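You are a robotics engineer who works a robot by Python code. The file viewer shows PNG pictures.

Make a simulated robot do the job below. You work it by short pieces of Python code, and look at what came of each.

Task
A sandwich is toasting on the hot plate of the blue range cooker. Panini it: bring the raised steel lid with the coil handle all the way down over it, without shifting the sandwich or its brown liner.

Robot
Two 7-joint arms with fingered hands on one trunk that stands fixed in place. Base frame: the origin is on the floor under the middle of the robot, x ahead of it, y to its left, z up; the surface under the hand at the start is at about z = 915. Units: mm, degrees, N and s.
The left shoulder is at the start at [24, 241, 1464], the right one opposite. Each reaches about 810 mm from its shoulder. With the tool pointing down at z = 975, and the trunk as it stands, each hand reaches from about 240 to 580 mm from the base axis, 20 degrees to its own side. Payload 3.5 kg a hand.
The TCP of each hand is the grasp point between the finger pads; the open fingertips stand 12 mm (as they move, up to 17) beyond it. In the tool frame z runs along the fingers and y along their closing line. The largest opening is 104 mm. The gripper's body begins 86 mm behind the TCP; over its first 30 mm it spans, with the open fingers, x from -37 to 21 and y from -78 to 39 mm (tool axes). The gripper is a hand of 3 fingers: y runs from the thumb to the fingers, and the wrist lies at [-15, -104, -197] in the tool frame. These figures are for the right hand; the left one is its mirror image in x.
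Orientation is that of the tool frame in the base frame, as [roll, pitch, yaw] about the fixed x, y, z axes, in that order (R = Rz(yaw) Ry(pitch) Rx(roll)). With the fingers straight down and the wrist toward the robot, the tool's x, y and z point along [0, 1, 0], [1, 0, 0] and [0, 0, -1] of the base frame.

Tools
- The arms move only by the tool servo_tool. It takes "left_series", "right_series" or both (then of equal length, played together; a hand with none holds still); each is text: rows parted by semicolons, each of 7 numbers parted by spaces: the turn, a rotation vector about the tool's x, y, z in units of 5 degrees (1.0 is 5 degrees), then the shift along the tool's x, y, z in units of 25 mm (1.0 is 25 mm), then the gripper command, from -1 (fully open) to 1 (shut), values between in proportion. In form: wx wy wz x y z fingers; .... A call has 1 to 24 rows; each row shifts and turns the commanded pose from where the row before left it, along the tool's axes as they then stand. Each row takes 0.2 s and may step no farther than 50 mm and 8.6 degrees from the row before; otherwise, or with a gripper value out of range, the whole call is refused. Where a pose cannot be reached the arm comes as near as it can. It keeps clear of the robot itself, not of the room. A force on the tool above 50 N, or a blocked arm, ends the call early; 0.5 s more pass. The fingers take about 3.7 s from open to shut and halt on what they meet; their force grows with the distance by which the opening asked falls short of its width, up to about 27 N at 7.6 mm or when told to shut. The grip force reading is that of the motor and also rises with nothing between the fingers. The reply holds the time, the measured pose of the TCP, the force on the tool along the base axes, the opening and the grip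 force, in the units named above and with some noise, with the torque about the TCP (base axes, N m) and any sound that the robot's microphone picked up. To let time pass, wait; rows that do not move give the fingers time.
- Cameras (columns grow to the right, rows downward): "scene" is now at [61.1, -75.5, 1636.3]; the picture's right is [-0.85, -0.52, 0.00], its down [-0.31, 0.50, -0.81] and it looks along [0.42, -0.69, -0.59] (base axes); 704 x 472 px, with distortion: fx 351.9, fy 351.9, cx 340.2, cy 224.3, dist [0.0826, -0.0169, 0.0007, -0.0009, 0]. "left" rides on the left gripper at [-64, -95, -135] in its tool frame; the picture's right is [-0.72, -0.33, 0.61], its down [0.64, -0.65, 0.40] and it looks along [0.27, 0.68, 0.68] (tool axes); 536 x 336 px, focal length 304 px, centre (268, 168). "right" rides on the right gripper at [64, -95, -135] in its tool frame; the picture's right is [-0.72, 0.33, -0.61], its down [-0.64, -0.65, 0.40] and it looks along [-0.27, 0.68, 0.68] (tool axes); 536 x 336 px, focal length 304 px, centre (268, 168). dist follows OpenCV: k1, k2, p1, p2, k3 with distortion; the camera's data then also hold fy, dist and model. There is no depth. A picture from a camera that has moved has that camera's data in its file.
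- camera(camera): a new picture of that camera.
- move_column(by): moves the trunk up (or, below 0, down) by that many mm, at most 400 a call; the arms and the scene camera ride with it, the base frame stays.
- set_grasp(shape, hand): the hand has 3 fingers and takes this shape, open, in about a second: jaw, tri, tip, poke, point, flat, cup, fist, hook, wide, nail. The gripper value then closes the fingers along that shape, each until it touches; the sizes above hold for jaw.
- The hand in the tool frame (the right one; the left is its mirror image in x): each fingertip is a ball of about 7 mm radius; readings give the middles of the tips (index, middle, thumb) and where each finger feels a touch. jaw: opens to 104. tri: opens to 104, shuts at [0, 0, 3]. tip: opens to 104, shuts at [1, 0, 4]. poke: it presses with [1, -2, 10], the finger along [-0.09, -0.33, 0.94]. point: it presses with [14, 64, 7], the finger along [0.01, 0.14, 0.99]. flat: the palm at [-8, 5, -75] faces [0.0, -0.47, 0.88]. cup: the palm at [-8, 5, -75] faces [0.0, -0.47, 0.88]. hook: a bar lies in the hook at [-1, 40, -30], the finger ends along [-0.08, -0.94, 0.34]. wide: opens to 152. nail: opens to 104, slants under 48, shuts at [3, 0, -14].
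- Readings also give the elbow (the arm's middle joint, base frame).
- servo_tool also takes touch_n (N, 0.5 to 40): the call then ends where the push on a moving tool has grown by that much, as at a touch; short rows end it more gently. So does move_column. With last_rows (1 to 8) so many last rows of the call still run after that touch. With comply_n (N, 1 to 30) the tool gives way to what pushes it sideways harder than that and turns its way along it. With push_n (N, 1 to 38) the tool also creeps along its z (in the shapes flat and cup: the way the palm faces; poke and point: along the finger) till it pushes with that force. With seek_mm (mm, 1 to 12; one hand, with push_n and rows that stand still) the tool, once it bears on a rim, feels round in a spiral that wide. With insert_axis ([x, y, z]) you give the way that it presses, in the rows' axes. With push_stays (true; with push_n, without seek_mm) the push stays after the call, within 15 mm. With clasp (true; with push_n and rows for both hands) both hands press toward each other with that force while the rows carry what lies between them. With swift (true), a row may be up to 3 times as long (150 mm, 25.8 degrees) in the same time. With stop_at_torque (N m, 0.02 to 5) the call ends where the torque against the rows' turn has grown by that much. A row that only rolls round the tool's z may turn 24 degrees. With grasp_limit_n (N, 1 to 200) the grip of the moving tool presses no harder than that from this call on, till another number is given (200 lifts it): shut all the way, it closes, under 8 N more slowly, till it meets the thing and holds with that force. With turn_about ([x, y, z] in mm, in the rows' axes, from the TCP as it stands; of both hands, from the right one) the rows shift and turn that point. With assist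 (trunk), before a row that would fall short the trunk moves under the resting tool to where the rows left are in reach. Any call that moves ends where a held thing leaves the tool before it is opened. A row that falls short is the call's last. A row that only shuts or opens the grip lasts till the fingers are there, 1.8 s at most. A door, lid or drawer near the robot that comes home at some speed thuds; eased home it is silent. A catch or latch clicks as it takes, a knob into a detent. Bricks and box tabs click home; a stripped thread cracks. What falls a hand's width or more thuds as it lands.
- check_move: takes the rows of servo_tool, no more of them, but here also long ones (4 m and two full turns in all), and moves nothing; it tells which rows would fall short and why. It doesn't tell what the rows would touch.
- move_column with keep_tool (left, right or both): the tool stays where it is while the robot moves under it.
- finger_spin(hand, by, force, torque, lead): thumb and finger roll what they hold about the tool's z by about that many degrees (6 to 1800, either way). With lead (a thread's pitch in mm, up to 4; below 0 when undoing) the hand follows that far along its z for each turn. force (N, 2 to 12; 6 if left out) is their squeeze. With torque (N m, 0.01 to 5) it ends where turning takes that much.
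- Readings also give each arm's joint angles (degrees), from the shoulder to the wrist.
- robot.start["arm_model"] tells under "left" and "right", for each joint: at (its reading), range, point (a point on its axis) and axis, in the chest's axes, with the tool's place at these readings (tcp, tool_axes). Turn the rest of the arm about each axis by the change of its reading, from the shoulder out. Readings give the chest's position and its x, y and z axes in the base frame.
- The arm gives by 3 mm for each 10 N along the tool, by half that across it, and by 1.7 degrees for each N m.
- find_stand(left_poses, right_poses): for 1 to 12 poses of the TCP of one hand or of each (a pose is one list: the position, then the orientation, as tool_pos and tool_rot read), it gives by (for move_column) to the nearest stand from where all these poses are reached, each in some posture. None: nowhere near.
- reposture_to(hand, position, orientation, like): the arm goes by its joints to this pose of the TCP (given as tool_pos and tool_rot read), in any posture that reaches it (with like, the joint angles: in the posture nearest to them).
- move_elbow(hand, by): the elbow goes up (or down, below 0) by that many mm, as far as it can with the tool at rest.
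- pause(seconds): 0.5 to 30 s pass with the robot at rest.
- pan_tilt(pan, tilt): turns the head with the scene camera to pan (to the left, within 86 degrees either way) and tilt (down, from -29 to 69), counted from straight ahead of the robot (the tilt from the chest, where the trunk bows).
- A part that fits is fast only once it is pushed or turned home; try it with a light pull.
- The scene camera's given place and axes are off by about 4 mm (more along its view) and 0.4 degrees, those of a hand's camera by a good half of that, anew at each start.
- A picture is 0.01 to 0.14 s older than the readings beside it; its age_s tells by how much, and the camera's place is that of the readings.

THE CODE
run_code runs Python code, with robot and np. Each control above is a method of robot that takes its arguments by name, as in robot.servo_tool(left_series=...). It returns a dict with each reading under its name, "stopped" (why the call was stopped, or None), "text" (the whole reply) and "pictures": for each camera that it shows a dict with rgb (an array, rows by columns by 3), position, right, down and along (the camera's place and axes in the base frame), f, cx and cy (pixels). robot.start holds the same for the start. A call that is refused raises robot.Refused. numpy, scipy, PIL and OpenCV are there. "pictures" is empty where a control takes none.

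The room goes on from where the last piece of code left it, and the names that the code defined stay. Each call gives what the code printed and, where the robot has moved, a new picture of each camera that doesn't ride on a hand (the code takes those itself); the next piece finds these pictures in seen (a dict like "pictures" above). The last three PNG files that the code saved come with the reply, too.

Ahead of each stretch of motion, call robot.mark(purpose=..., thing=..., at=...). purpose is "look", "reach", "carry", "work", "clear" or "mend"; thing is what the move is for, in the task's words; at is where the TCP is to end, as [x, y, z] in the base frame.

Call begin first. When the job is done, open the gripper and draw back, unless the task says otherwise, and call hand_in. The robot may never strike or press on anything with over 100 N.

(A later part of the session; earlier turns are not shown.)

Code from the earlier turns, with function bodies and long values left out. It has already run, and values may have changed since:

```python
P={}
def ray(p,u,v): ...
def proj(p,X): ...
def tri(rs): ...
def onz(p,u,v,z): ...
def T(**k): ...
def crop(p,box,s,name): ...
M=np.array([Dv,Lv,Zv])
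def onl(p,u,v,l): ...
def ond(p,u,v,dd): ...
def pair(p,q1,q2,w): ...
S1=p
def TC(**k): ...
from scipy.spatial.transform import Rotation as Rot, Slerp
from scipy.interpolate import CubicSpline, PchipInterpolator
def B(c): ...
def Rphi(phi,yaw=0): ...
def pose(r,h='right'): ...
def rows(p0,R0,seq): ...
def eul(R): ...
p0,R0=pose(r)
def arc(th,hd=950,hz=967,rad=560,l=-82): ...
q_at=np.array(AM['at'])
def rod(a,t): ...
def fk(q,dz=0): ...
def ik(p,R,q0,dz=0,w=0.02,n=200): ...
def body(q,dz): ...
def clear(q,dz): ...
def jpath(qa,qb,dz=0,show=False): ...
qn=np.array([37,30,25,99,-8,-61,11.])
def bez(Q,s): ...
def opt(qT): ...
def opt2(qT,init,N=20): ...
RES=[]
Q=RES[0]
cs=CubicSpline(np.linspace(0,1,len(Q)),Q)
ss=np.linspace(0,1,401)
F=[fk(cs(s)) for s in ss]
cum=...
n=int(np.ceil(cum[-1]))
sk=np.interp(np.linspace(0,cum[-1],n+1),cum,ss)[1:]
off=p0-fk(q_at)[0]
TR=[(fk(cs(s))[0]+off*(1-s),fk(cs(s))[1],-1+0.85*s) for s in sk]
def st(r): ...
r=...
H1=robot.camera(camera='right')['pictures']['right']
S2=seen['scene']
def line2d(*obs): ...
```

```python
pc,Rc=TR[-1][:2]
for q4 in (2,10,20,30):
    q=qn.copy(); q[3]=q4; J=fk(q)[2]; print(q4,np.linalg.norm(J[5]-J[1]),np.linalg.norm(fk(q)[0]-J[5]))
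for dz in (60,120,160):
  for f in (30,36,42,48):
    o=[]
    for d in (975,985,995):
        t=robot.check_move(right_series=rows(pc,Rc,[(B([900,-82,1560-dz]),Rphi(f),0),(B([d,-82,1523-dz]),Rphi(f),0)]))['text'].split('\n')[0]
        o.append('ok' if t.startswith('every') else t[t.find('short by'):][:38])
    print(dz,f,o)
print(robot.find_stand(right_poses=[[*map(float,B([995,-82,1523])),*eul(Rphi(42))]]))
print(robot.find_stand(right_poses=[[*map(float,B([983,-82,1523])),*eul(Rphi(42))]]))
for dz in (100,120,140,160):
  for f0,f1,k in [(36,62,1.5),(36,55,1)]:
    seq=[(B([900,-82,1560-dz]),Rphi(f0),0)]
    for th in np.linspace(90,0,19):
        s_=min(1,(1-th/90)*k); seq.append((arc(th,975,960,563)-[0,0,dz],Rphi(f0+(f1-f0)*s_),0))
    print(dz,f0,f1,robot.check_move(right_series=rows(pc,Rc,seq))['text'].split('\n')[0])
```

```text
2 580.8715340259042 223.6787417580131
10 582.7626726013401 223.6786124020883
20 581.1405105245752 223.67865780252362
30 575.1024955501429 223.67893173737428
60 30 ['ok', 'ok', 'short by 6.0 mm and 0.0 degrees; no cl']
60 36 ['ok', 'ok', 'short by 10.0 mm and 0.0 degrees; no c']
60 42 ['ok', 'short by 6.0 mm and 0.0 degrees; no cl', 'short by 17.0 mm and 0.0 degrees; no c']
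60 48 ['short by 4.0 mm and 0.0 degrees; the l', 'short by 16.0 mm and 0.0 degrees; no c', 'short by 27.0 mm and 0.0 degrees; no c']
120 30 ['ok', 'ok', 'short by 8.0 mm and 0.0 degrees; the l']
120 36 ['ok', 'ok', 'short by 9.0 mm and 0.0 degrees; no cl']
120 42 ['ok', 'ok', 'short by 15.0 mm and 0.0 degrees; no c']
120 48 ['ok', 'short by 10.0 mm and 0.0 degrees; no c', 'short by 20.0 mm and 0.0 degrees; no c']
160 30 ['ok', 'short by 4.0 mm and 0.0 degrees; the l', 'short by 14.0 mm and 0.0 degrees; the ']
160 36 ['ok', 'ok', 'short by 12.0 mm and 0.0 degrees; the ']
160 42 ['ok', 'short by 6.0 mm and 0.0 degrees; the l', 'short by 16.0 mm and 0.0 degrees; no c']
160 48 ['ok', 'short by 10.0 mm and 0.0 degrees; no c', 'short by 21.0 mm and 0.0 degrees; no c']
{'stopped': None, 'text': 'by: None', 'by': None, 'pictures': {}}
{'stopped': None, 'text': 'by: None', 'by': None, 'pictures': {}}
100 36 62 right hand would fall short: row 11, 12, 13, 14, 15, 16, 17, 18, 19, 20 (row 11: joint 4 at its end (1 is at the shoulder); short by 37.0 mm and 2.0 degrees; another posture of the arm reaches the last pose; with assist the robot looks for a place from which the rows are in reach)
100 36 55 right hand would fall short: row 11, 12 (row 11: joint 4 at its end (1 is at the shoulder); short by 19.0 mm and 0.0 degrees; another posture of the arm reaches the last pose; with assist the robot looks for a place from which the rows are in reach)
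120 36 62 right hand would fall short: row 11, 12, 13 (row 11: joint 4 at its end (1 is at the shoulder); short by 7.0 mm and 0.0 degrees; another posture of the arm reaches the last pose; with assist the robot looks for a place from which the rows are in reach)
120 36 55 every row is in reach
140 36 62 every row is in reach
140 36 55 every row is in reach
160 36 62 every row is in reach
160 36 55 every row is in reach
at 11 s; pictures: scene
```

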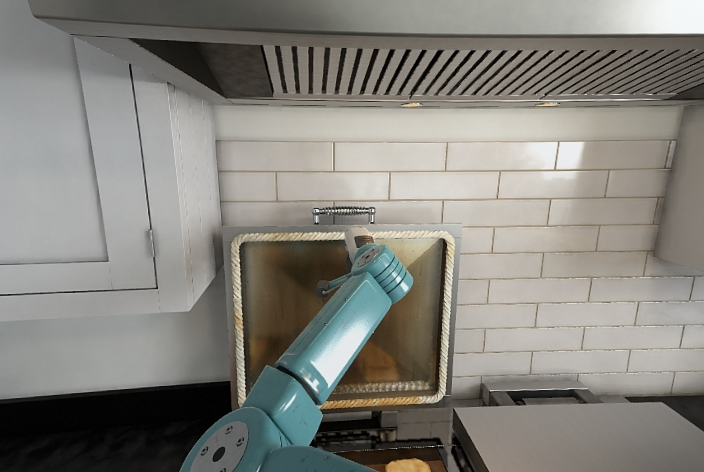

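```python
robot.mark(purpose="reach",thing="coil handle of the steel lid",at=[float(v) for v in pc+[0,0,140]])
r=robot.move_column(by=140); st(r)
robot.mark(purpose="look",thing="steel lid and sandwich",at=[float(v) for v in pc+[0,0,140]])
r=robot.pan_tilt(pan=-50,tilt=44); st(r)
H2=robot.camera(camera='right')['pictures']['right']; crop(H2,(0,0,536,336),2,'a.png'); P['h2']=H2
S3=robot.camera(camera='scene')['pictures']['scene']; crop(S3,(0,0,704,472),2,'b.png'); P['s3']=S3
L2=robot.camera(camera='left')['pictures']['left']; crop(L2,(0,0,536,336),2,'c.png'); P['l2']=L2
print(proj(H2,B([983,-10,1523]))*2,proj(S3,B([983,-10,1523]))*2)
```

```text
t 12.8 stop None pos [ 791.1  -81.9 1579.2] rot [131.9, -0.1, 45.0] F [-0.4  0.5 -0.2] Mo [0.02, -0.01, 0.01] w 60.0 0.1 
 q [52.7, 4.9, 44.6, 106.0, -14.1, -60.0, -23.9] elb [ 395.8  -10.6 1441.5] chest [1.5, -0.2, 1604.2]
t 14.1 stop None pos [ 791.2  -82.1 1582. ] rot [131.9, -0.1, 45.0] F [ 0.   0.  -0.7] Mo [-0.01, -0.02, 0.0] w 60.0 0.0 
 q [52.7, 4.9, 44.6, 106.0, -14.0, -60.0, -24.0] elb [ 395.8  -10.6 1441.5] chest [1.0, -0.2, 1604.3]
[277.9 345.7] [621.1  53.3]
at 14 s; pictures: scene, a.png, b.png, c.png
```

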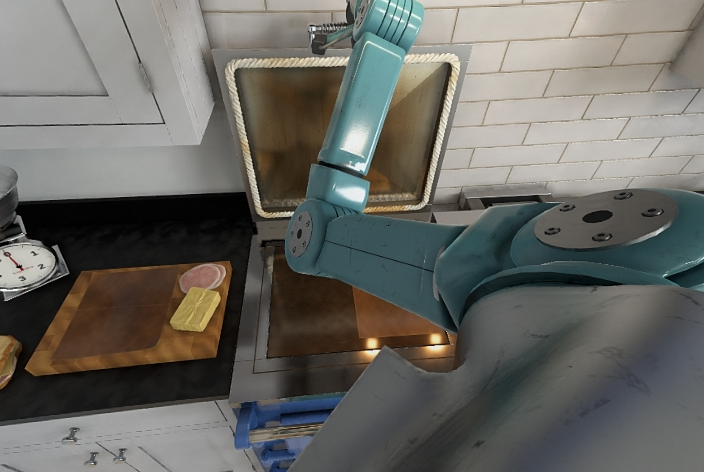

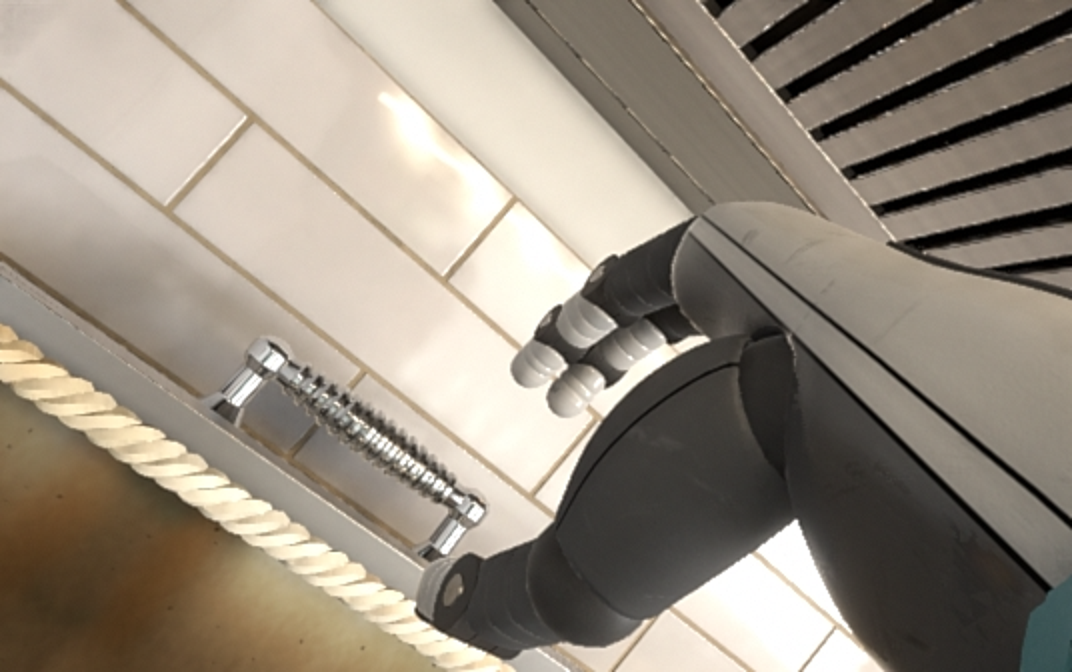

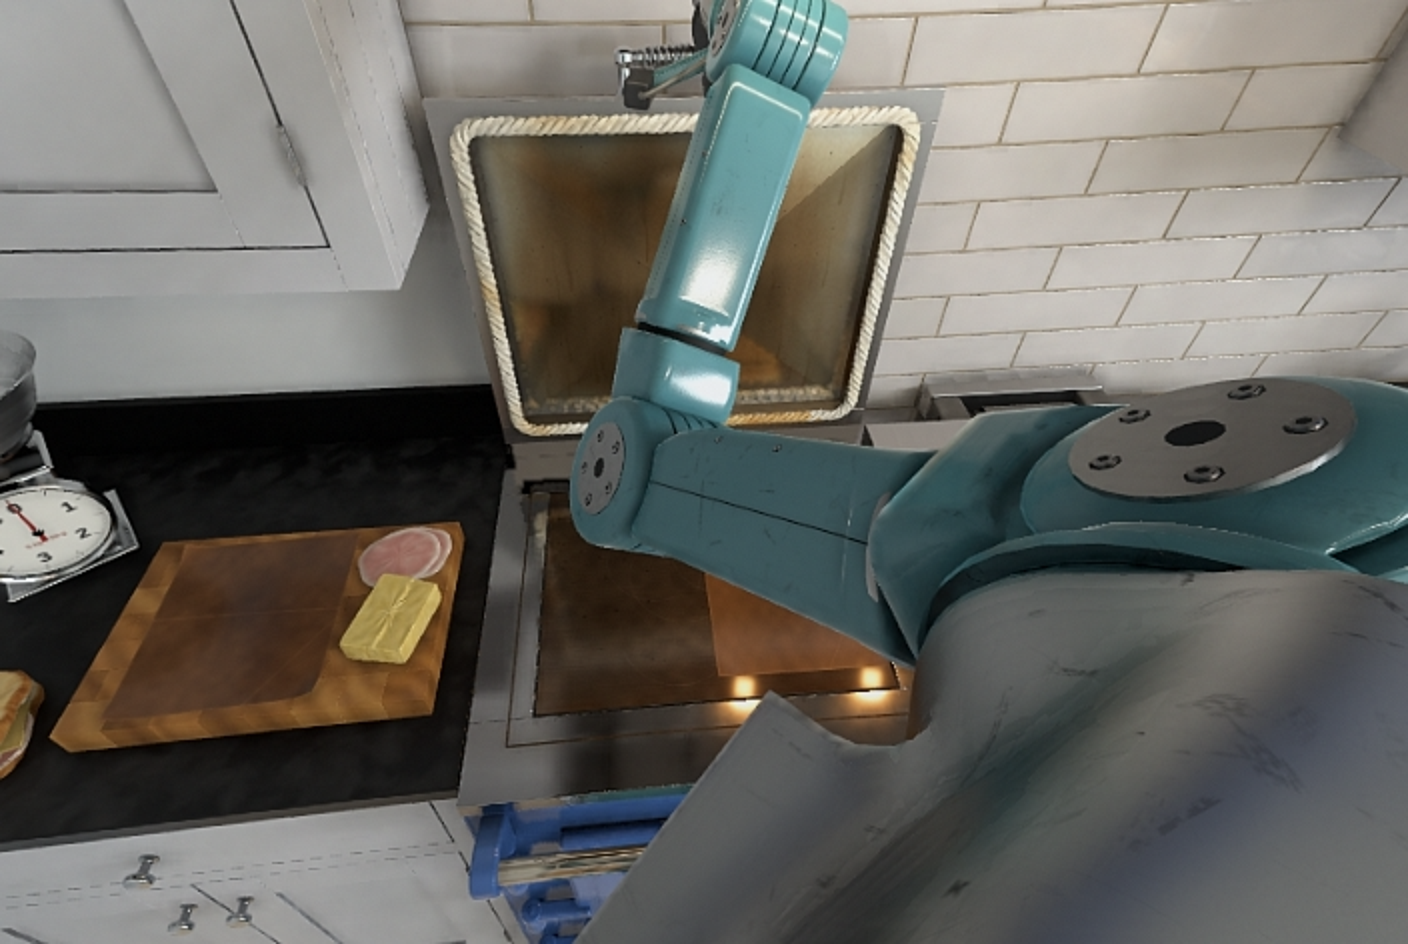

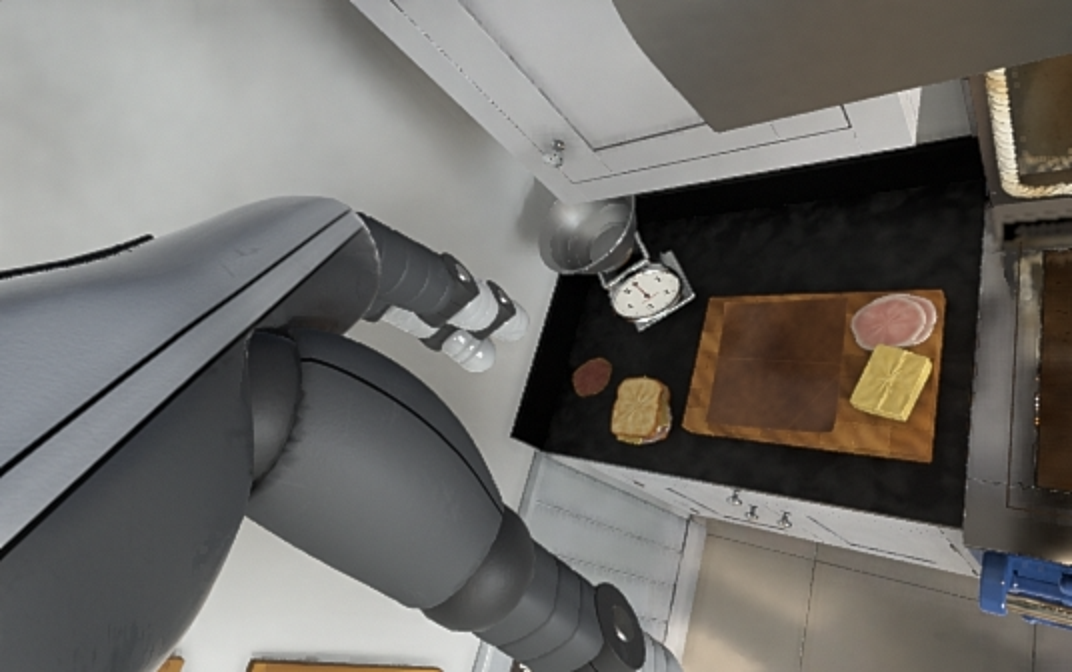

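```python
print(M@H2['position'])
hl,e=TC(h1=(443,158),h2=(267,357)); print('hl',hl,e,TC(h1=(443,158),h2=(267,357),s3=(623,57),s1=(631.5,422),scene=(486.6,58.5)))
print('hl scene only',TC(s3=(623,57),s1=(631.5,422),scene=(486.6,58.5)))
print('hr',ond(H2,470/2,510/2,hl[0]),ond(S1,744/2,421/2,hl[0]),ond(S1,631.5/2,422/2,hl[0]),'foot',ond(H2,219/2,413/2,hl[0]),'coil',ond(H2,383/2,419/2,hl[0]),ond(H2,359/2,452/2,hl[0]))
print('tile',TC(h1=(580,128),h2=(359,372)),TC(h1=(580,128),h2=(363,370)),TC(h1=(580,128),h2=(443,277)),TC(h1=(646,51),h2=(515,198)))
print('lid tl',TC(s1=(443,452),scene=(257,98),s3=(424,99)),'tr',TC(s1=(925,447),scene=(821,85),s3=(944,90)))
print('edge',line2d(('h1',300,88),('h2',100,350)))
print('plate fl',TC(scene=(431,821),s3=(533,716),left=(1031,461),right=(193,489),l2=(1036,487)))
print('rope bl',TC(s1=(490,818),scene=(408,483),s3=(519,428),left=(1003,128),right=(484,407),l2=(1011,189)))
crop(H2,(70,150,260,300),6,'a.png'); crop(S3,(230,180,330,270),10,'b.png'); crop(S3,(410,170,570,240),8,'c.png')
```

```text
[ 628.5  -19.3 1600.4]
hl [ 963.8   -9.7 1519.2] [0.5, 0.5] (array([ 972. ,  -10.9, 1521.9]), [2.3, 4.7, 0.9, 3.7, 2.5])
hl scene only (array([ 960.8,  -11.8, 1526. ]), [0.6, 1.8, 1.4])
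hr [ 963.8 -150.8 1519. ] [ 963.8 -151.4 1526.3] [ 963.8  -10.9 1527.1] foot [ 963.8  -10.9 1481.8] coil [ 963.8  -77.3 1530.1] [ 963.8  -79.3 1508. ]
tile (array([ 886.2,  -44.2, 1555.7]), [0.7, 0.7]) (array([ 889.3,  -44.8, 1556.8]), [0.4, 0.4]) (array([1042.3,  -59.7, 1612.8]), [1.3, 1.3]) (array([1046. ,  -60.4, 1686.2]), [0.3, 0.3])
lid tl (array([ 914.3,  200.8, 1501.9]), [3.4, 2.4, 1.0]) tr (array([ 899.8, -358.3, 1500.3]), [2.7, 2.6, 1.1])
edge (array([ 917.9,    0. , 1491. ]), [0.0, 0.0])
plate fl (array([504.5, 145.8, 921.9]), [3.6, 2.3, 3.8, 4.6, 4.7])
rope bl (array([ 933.3,  182.5, 1016.9]), [5.8, 7.2, 1.3, 5.2, 3.5, 6.3])
at 14 s; pictures: a.png, b.png, c.png
```

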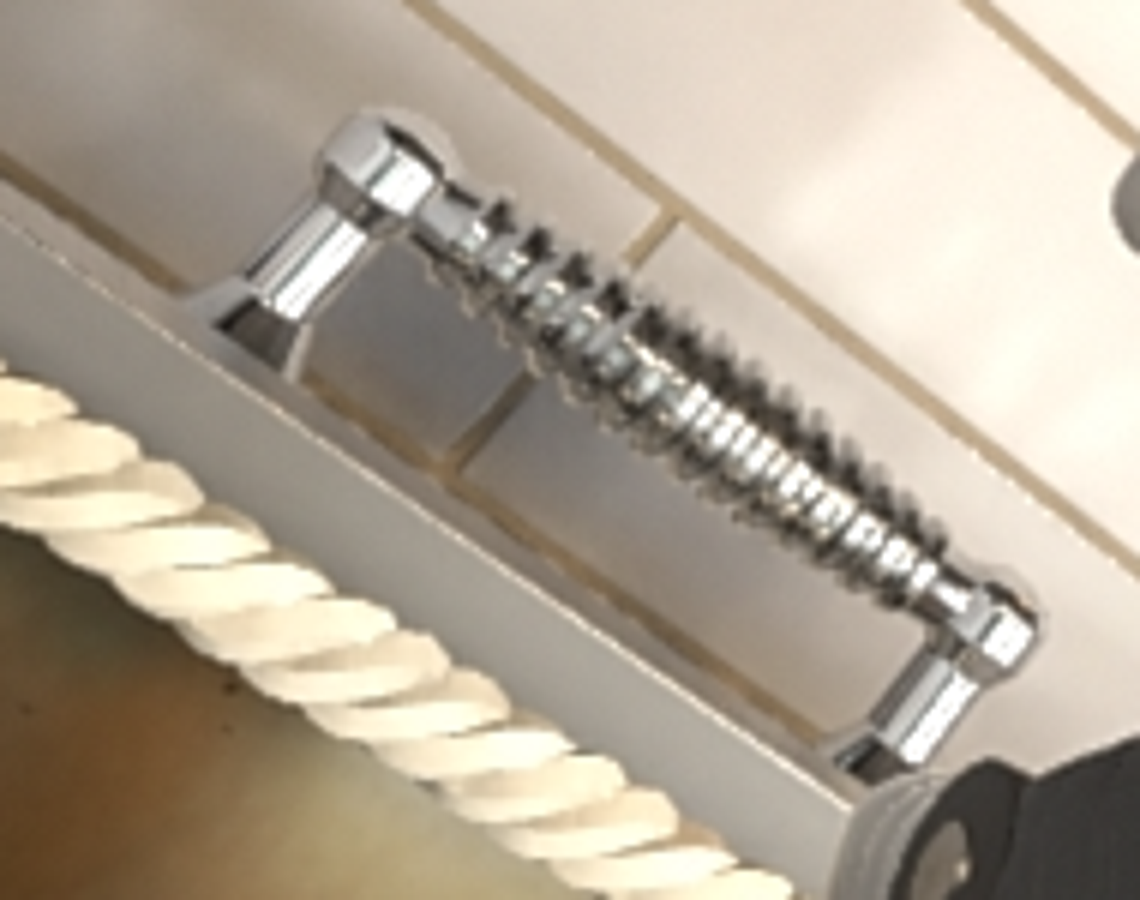

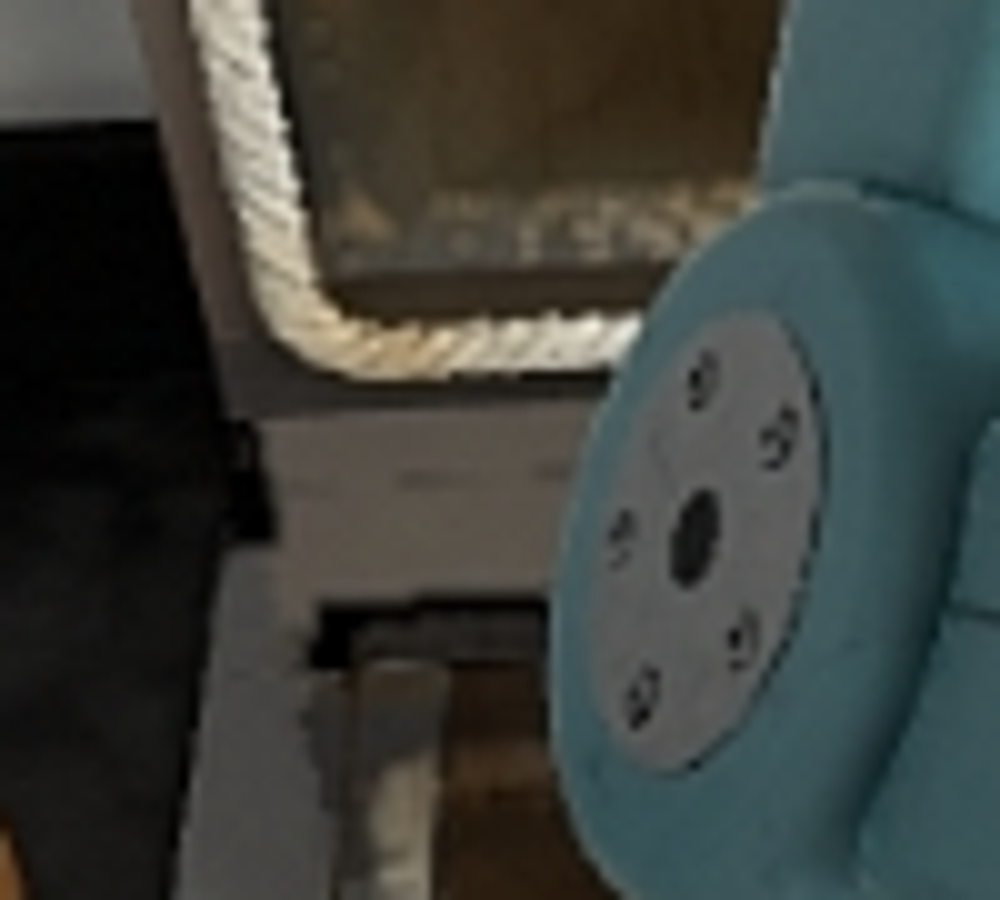

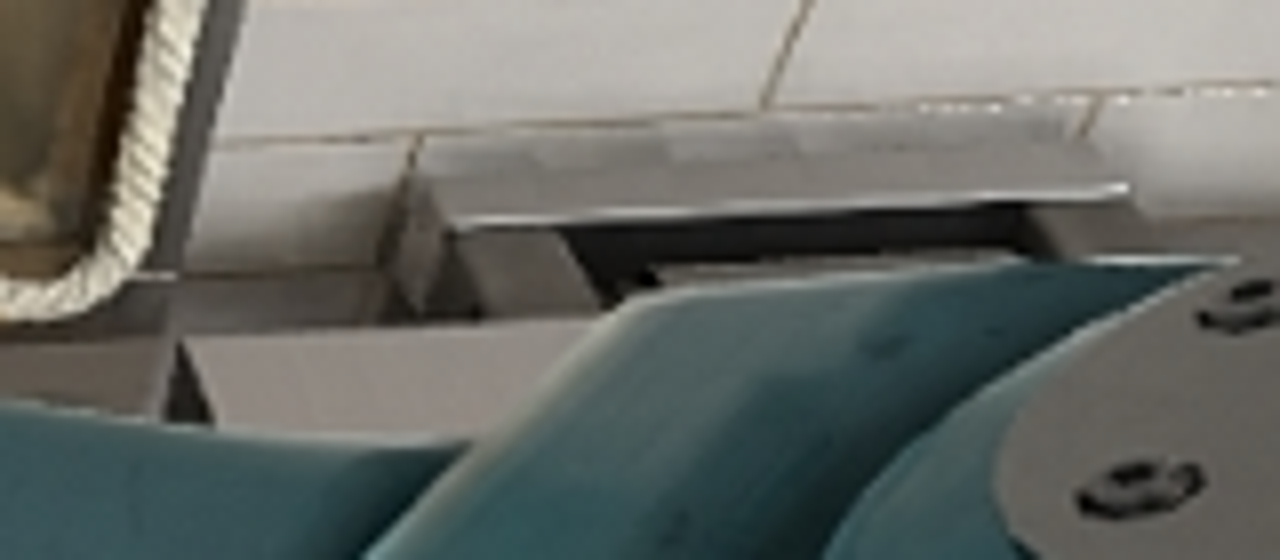

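```python
print('edge',line2d(('h1',360+2*400/7,100+2*512/7),('h2',140+2*450/6,300+2*533/6)))
pn,Rn=pose(r)
def ontool(p,u,v,x=0,pr=None):
    a,b=pr or (pn,Rn); o,d=ray(p,u/2,v/2); o=b.T@(o-a); d=b.T@d; return o+d*(x-o[0])/d[0]
for n,q,x in [('tip',(436,585),0),('tipend',(416,600),0),('ip',(455,590),9),('ip out',(450,635),0),('out2',(510,658),0),('mcp out',(580,647),0),('out3',(640,620),0),('out4',(720,570),0),('in',(480,555),0),('in2',(550,525),0),('idx tip',(533,367),6),('idx dip',(548,322),14),('idx pip',(598,278),15)]: print(n,ontool(H2,*q,x))
for t_ in r['right_fingertips']: print(t_,proj(H2,pn+Rn@np.array(t_))*2)
crop(H2,(190,100,420,336),4,'a.png')
# neighbour lid + own lid lower corners, scene camera only
print('own bl',TC(scene=(389,506),s1=(464,842),s3=(505,444)),'own br',TC(scene=(783,449),s1=(902,814),s3=(861,423)))
print('nb top bl',TC(scene=(785,452),s1=(906,818),s3=(865,425)))
print('nb hinge front',TC(scene=(848,420),s1=(979,782),s3=(933,397)),TC(scene=(1006,399),s1=(1176,778),s3=(1102,387)))
print('plate fl',TC(scene=(431,821),s3=(533,716)))
```

```text
edge (array([ 921.3,    0. , 1491.3]), [0.0, 0.0])
tip [  0.  -39.4  10.9]
tipend [  0.  -42.4  18.4]
ip [  9.  -49.7 -19.5]
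ip out [  0.  -53.4  -7.3]
out2 [  0.  -59.4 -33.1]
mcp out [  0.  -58.6 -51.6]
out3 [ -0.  -55.2 -63.8]
out4 [  0.  -49.2 -77.6]
in [ -0.  -33.9  -5.3]
in2 [  0.  -31.3 -30.6]
idx tip [ 6.  29.5  1.1]
idx dip [ 14.   34.1 -13.2]
idx pip [ 15.   38.4 -34.7]
[6.2, 37.5, 4.9] [533.6 354.2]
[-10.4, 36.8, 4.6] [569.2 386.7]
[0.2, -38.7, 3.2] [452.5 578. ]
own bl (array([917.4, 205.2, 998.5]), [1.8, 1.8, 1.0]) own br (array([ 915.1, -365.8, 1000. ]), [3.9, 2.5, 1.5])
nb top bl (array([ 933.2, -379.6,  978.8]), [2.1, 2.3, 0.5])
nb hinge front (array([ 987.6, -510.2,  984.8]), [2.2, 3.4, 1.2]) (array([1000.9, -813. ,  972.6]), [2.3, 2.7, 0.5])
plate fl (array([514.7, 146.9, 907.4]), [1.0, 1.0])
at 14 s; pictures: a.png
```

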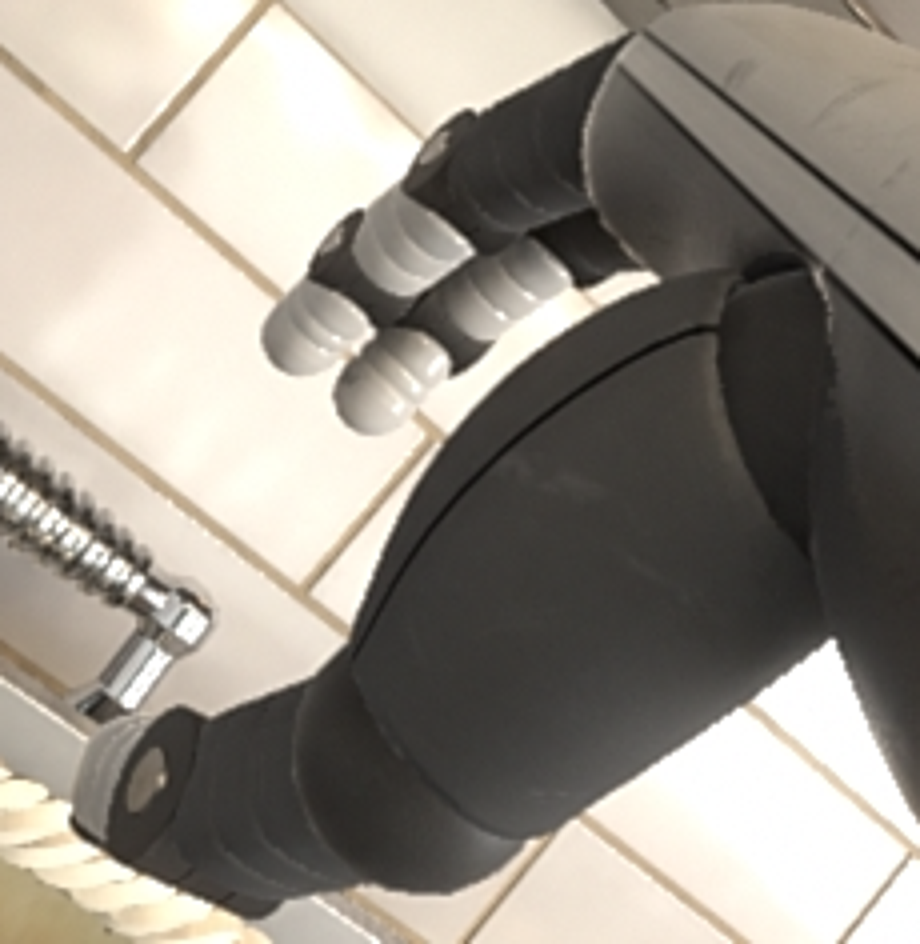

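```python
pc=pc+[0,0,140]
print(pc,pose(r)[0])
HB=np.array([963,-80,1522.])
Rg=Rphi(50)
for f1 in (50,56):
    seq=[(B(HB)-45*Rg[:,2],Rg,0),(B(HB)+5*Rg[:,2],Rg,0)]
    for th in np.linspace(85,0,18): seq.append((arc(th,963,967,555,-80),Rphi(50+(f1-50)*(1-th/90)),0))
    txt=robot.check_move(right_series=rows(pc,Rc,seq))['text'].split('\n')[0]; print(f1,txt)
def line(pa,Ra,ga,pb,Rb,gb,n):
    sl=Slerp([0,1],Rot.from_matrix([Ra,Rb])); o=[]
    for i in range(1,n+1):
        s=i/n; s=0.5*s+0.5*(3*s*s-2*s**3); o.append((pa+(pb-pa)*s,sl(min(1,s)).as_matrix(),ga+(gb-ga)*i/n))
    return o
if txt.startswith('every'):
    pg=B(HB)-45*Rg[:,2]
    robot.mark(purpose="reach",thing="coil handle of the steel lid",at=[float(v) for v in B(HB)])
    r=robot.servo_tool(right_series=rows(pc,Rc,line(pc,Rc,-0.15,pg,Rg,0.27,7))); st(r); pc,Rc=pg,Rg
    H3=robot.camera(camera='right')['pictures']['right']; P['h3']=H3; crop(H3,(0,0,536,336),2,'a.png'); crop(H3,(100,130,340,336),5,'b.png')
    pn,Rn=pose(r)
    for t_ in r['right_fingertips']: print(t_,proj(H3,pn+Rn@np.array(t_))*2)
    print(proj(H3,B(hl))*2,proj(H3,B([963.8,-150.8,1519]))*2)
```

```text
[ 500.6 -616.6 1580. ] [ 501.4 -617.5 1582. ]
50 every row is in reach
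56 every row is in reach
t 16.0 stop None pos [ 935.1  -81.2 1557.1] rot [140.1, 0.0, 44.9] F [ 0.7 -0.3  0.1] Mo [-0.0, -0.01, 0.0] w 38.7 0.0 
 q [69.7, 26.1, 36.8, 51.4, -19.7, -41.3, -9.0] elb [ 469.4  -82.8 1536.8] chest [0.6, 0.3, 1605.7]
[6.9, 25.0, 4.1] [517.5 384.6]
[-10.9, 26.1, 4.6] [557.6 416.7]
[-0.5, -25.6, 3.3] [472.2 538.2]
[247.7 366.3] [572.9 608.3]
at 16 s; pictures: scene, a.png, b.png
```

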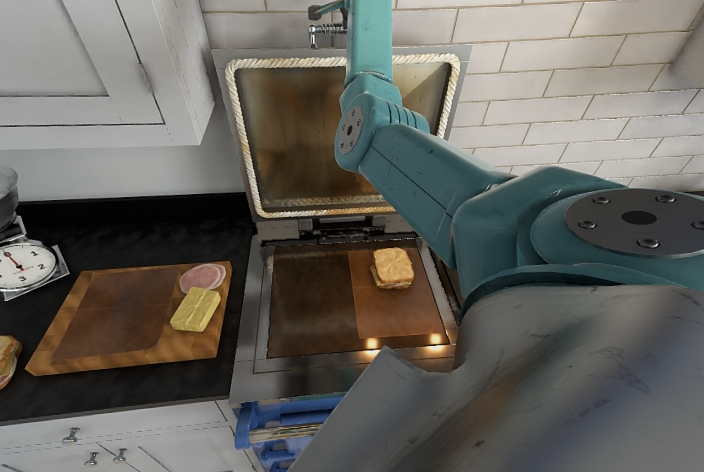

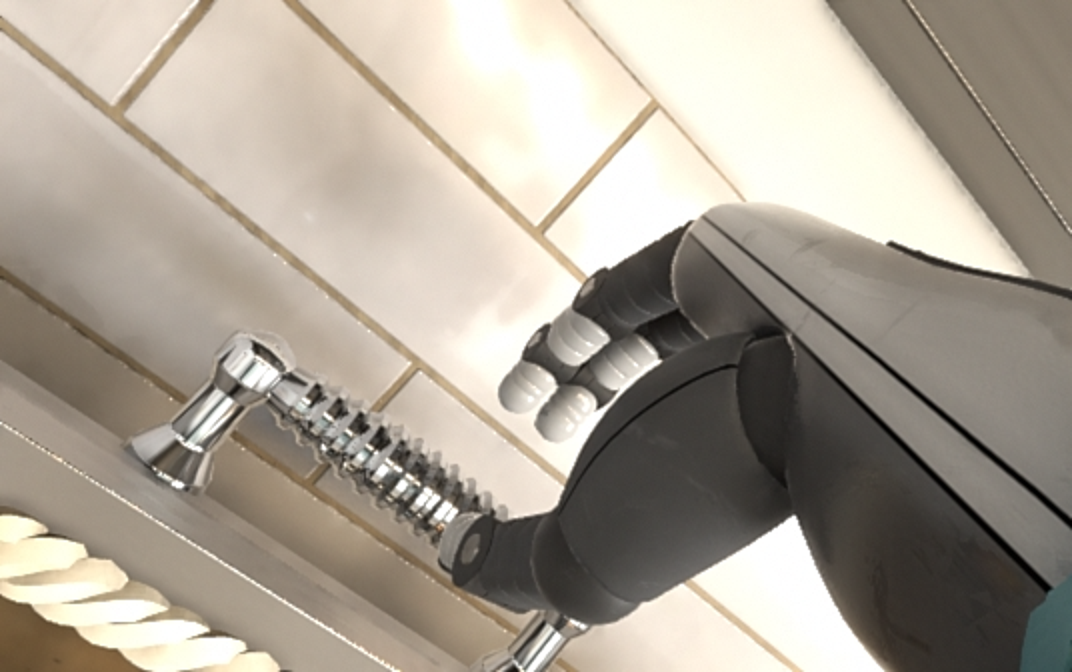

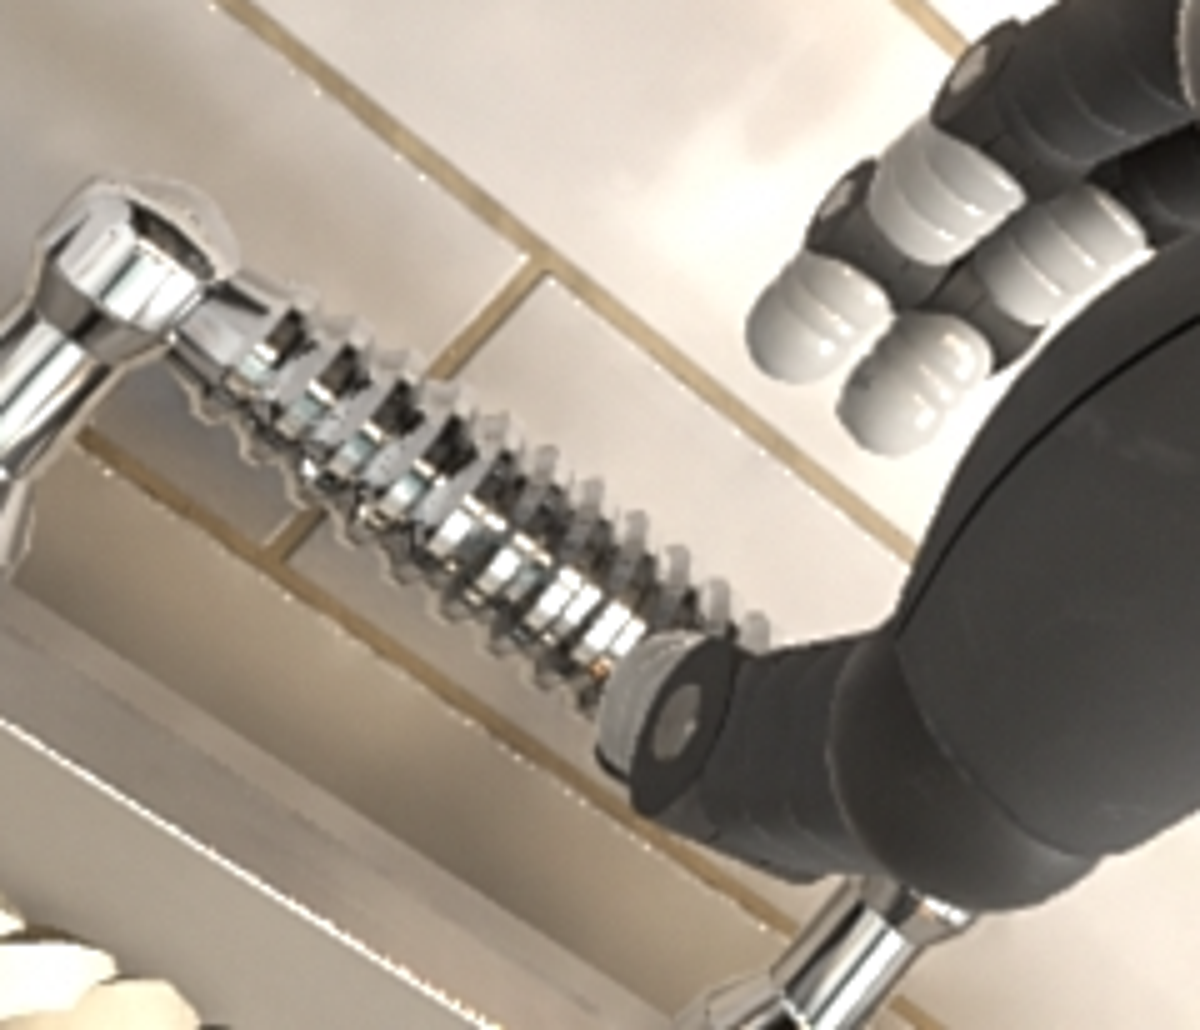

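```python
print(TC(h1=(443,158),h2=(267,357),h3=(251,367)), 'foot',TC(h2=(219,413),h3=(166,465)),'edge',line2d(('h1',360+2*400/7,100+2*512/7),('h2',140+2*450/6,300+2*533/6),('h3',200,548)))
S4=seen['scene']
HB=np.array([963,-79,1521.])
pg=B(HB)+2.0*Rg[:,2]
robot.mark(purpose="reach",thing="coil handle of the steel lid",at=[float(v) for v in pg])
r=robot.servo_tool(right_series=rows(pc,Rc,line(pc,Rc,.27,pg,Rg,0.27,5)),touch_n=5); st(r)
if not r['stopped']:
    pc=pg
    r=robot.servo_tool(right_series='0 0 0 0 0 0 1',grasp_limit_n=16); st(r)
print(r['text'][r['text'].find('right_tool_pos'):])
H4=robot.camera(camera='right')['pictures']['right']; crop(H4,(0,0,536,336),2,'a.png'); crop(H4,(130,110,350,310),5,'b.png')
```

```text
(array([ 964.4,  -10. , 1519.3]), [0.8, 0.3, 0.6]) foot (array([ 951.1,  -11.3, 1486.3]), [0.1, 0.1]) edge (array([ 922.3,    0. , 1491.3]), [0.1, 0.3, 0.2])
t 18.4 stop None pos [ 965.6  -81.  1523.1] rot [140.0, -0.1, 45.1] F [-0.6  0.1  1.6] Mo [-0.01, 0.03, 0.0] w 38.4 0.0 
 q [76.0, 31.9, 35.6, 28.1, -26.0, -26.0, -2.1] elb [ 481.5 -106.3 1569.7] chest [0.4, 0.5, 1605.7]
t 20.8 stop None pos [ 964.3  -79.8 1520.4] rot [140.1, 0.0, 45.1] F [-0.1 -0.8 -1.5] Mo [0.01, 0.01, 0.0] w 22.2 16.2 
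 q [75.9, 31.9, 35.6, 28.2, -25.9, -26.1, -2.2] elb [ 481.3 -103.8 1566.2] chest [0.8, -1.0, 1605.6]
right_tool_pos: [625.4, -738.3, 1520.4]
right_tool_rot: [140.1, 0.0, 45.1]
right_contact_force: [-0.6, -0.5, -1.5]
right_mean force: [0.19, -0.15, 0.21]
right_moment: [0.01, 0.0, 0.0]
right_grip_width: 22.2
right_grip_force: 16.2
right_shape: jaw
right_fingertips: [[5.6, 17.0, 3.1], [-10.8, 18.2, 3.0], [0.4, -15.0, 2.1]]
right_touch: [[5.6, 13.3, 2.0], [-10.5, 13.3, 2.1], [0.2, -10.6, 1.0]]
right_joint angles: [75.9, 31.9, 35.6, 28.2, -25.9, -26.1, -2.2]
right_elbow: [266.9, -413.7, 1566.2]
right joints allow a turn about the tool's z of: [0.0, -20.0]
trunk travel left (down, up): [-699.0, 55.0]
chest position: [0.8, -1.0, 1605.6]
chest axes: [[1.0, 0.0, -0.0013], [0.0, 1.0, 0.0005], [0.0013, -0.0005, 1.0]]
head pan, tilt: [-49.9, 43.9]
at 21 s; pictures: scene, a.png, b.png
```

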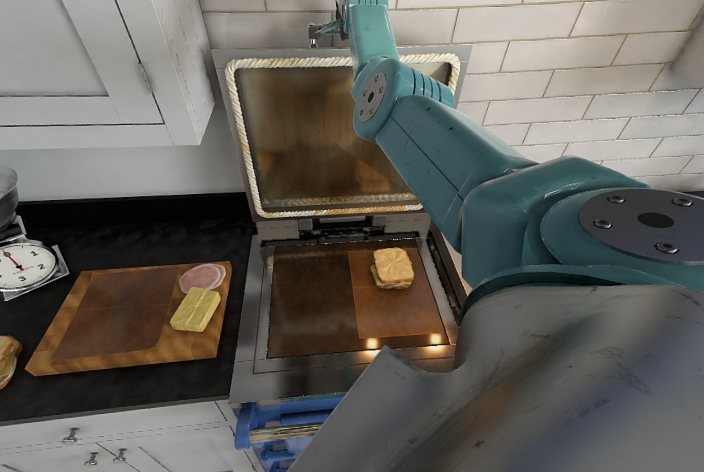

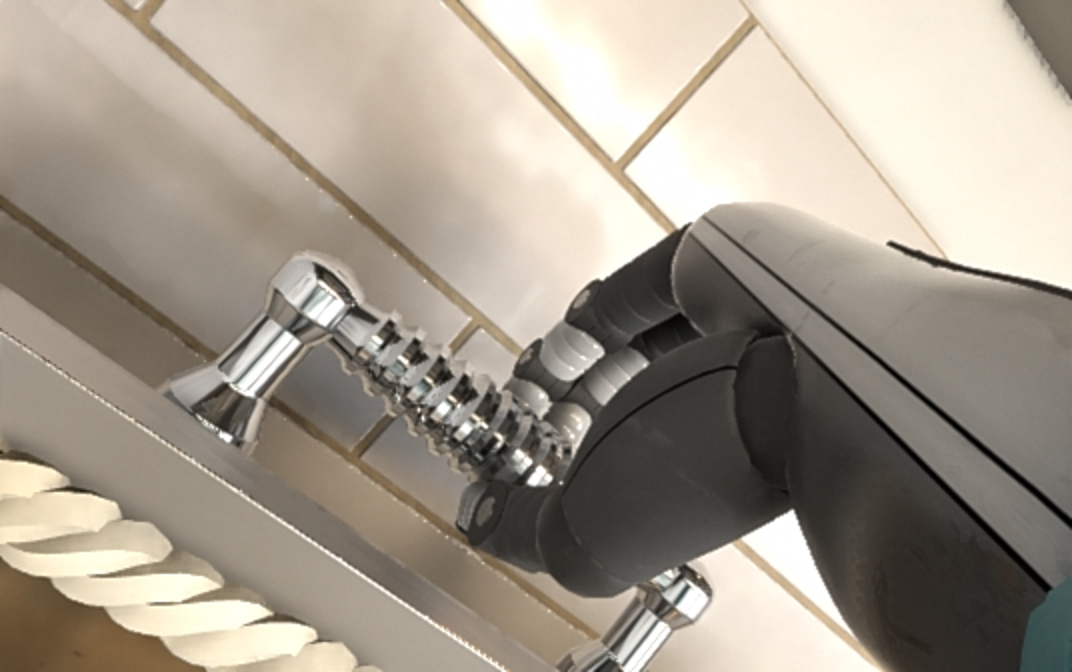

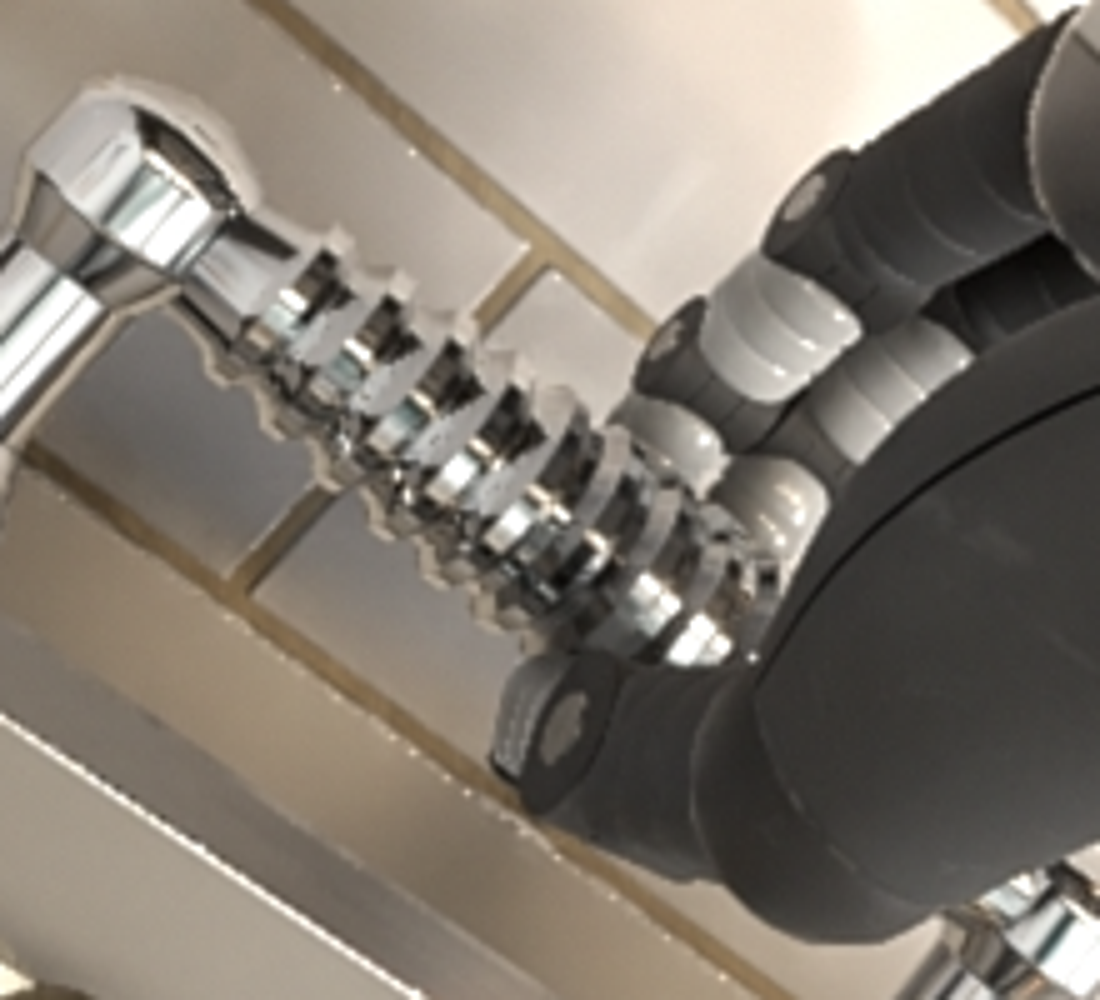

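```python
HG=np.array([963.,967.]); LL=-79.
c=M@pc; th=np.degrees(np.arctan2(c[2]-HG[1],HG[0]-c[0])); rad=np.hypot(c[2]-HG[1],HG[0]-c[0]); phi=50.; print(th,rad)
LOG=[]
def info(r):
    p,R=pose(r); c=M@p; t=np.arctan2(c[2]-HG[1],HG[0]-c[0]); F=M@np.array(r.get('right_mean force',r['right_contact_force']))
    er=np.array([-np.cos(t),0,np.sin(t)]); et=np.array([np.sin(t),0,np.cos(t)])
    o=dict(th=np.degrees(t),rad=np.hypot(c[2]-HG[1],HG[0]-c[0]),Fr=F@er,Ft=F@et,Fl=F[1])
    print({k:round(float(v),1) for k,v in o.items()},'tips',r['right_fingertips'],'touch',r.get('right_touch')); LOG.append((o,r)); return o
def swing(th1,rad1,phi1,n,**k):
    global pc,Rc,th,rad,phi
    seq=[]
    for i in range(1,n+1):
        s=i/n; s=0.6*s+0.4*(3*s*s-2*s**3)
        seq.append((arc(th+(th1-th)*s,HG[0],HG[1],rad+(rad1-rad)*s,LL),Rphi(phi+(phi1-phi)*s),1))
    r=robot.servo_tool(right_series=rows(pc,Rc,seq),**k); st(r)
    pc,Rc=seq[-1][:2]; th,rad,phi=th1,rad1,phi1
    return r,info(r)
def hand(name='a.png'):
    h=robot.camera(camera='right')['pictures']['right']; crop(h,(0,0,536,336),2,name); return h
robot.mark(purpose="work",thing="steel lid with the coil handle",at=[float(v) for v in arc(0,963,967,552,LL)])
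r,o=swing(82,rad-2.5,50,8); H5=hand()
```

```text
90.13332521199513 552.4694068580163
t 22.9 stop None pos [ 889.4  -80.6 1514.8] rot [139.7, -0.1, 45.1] F [ 5.1 -0.3 -0.1] Mo [0.02, -0.04, 0.0] w 21.5 16.3 
 q [55.6, 18.8, 40.7, 73.0, -14.8, -47.4, -11.7] elb [ 439.   -63.4 1464.4] chest [0.8, -0.6, 1604.5]
{'th': 82.3, 'rad': 552.7, 'Fr': -0.8, 'Ft': 5.0, 'Fl': -0.3} tips [[6.0, 17.9, 3.4], [-10.8, 19.3, 3.4], [0.9, -13.4, 2.1]] touch [[6.1, 14.0, 1.2], [-10.7, 14.3, 1.5], [1.4, -9.1, -0.1]]
at 23 s; pictures: scene, a.png
```

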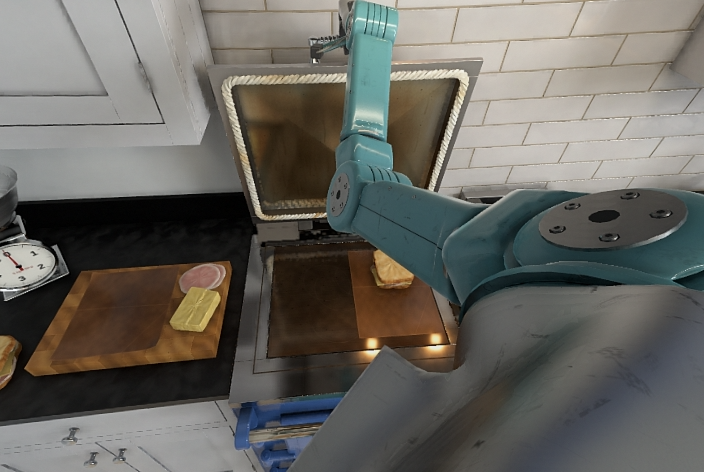

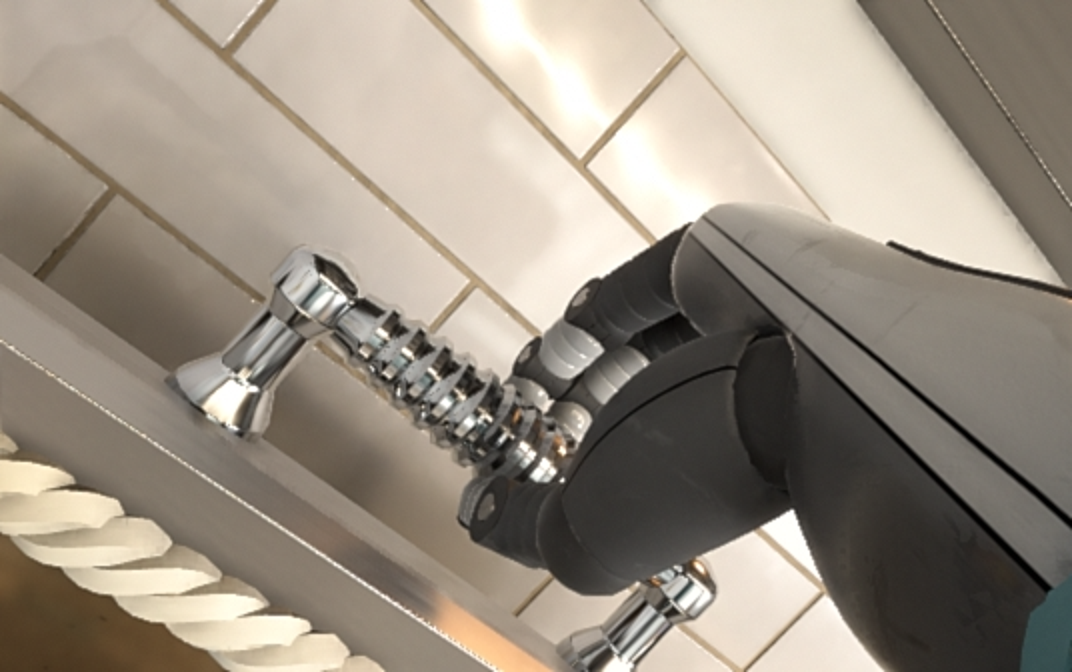

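```python
r,o=swing(60,rad,50,14); H6=hand()
```

```text
t 26.2 stop None pos [ 691.1  -79.5 1444.5] rot [139.9, -0.2, 45.2] F [ 2.1 -1.4  0.3] Mo [0.0, 0.01, 0.03] w 16.3 16.2 
 q [11.6, 13.1, 30.2, 126.4, -11.9, -67.8, 12.7] elb [ 300.1 -155.  1324.6] chest [0.9, -0.4, 1604.5]
{'th': 60.3, 'rad': 549.5, 'Fr': -0.8, 'Ft': 2.0, 'Fl': -1.4} tips [[4.7, 14.4, 2.7], [-8.8, 14.0, 3.0], [0.2, -9.7, 2.0]] touch [[5.5, 11.4, -2.9], [-10.0, 11.3, -1.3], [0.0, -6.8, -4.2]]
at 26 s; pictures: scene, a.png
```

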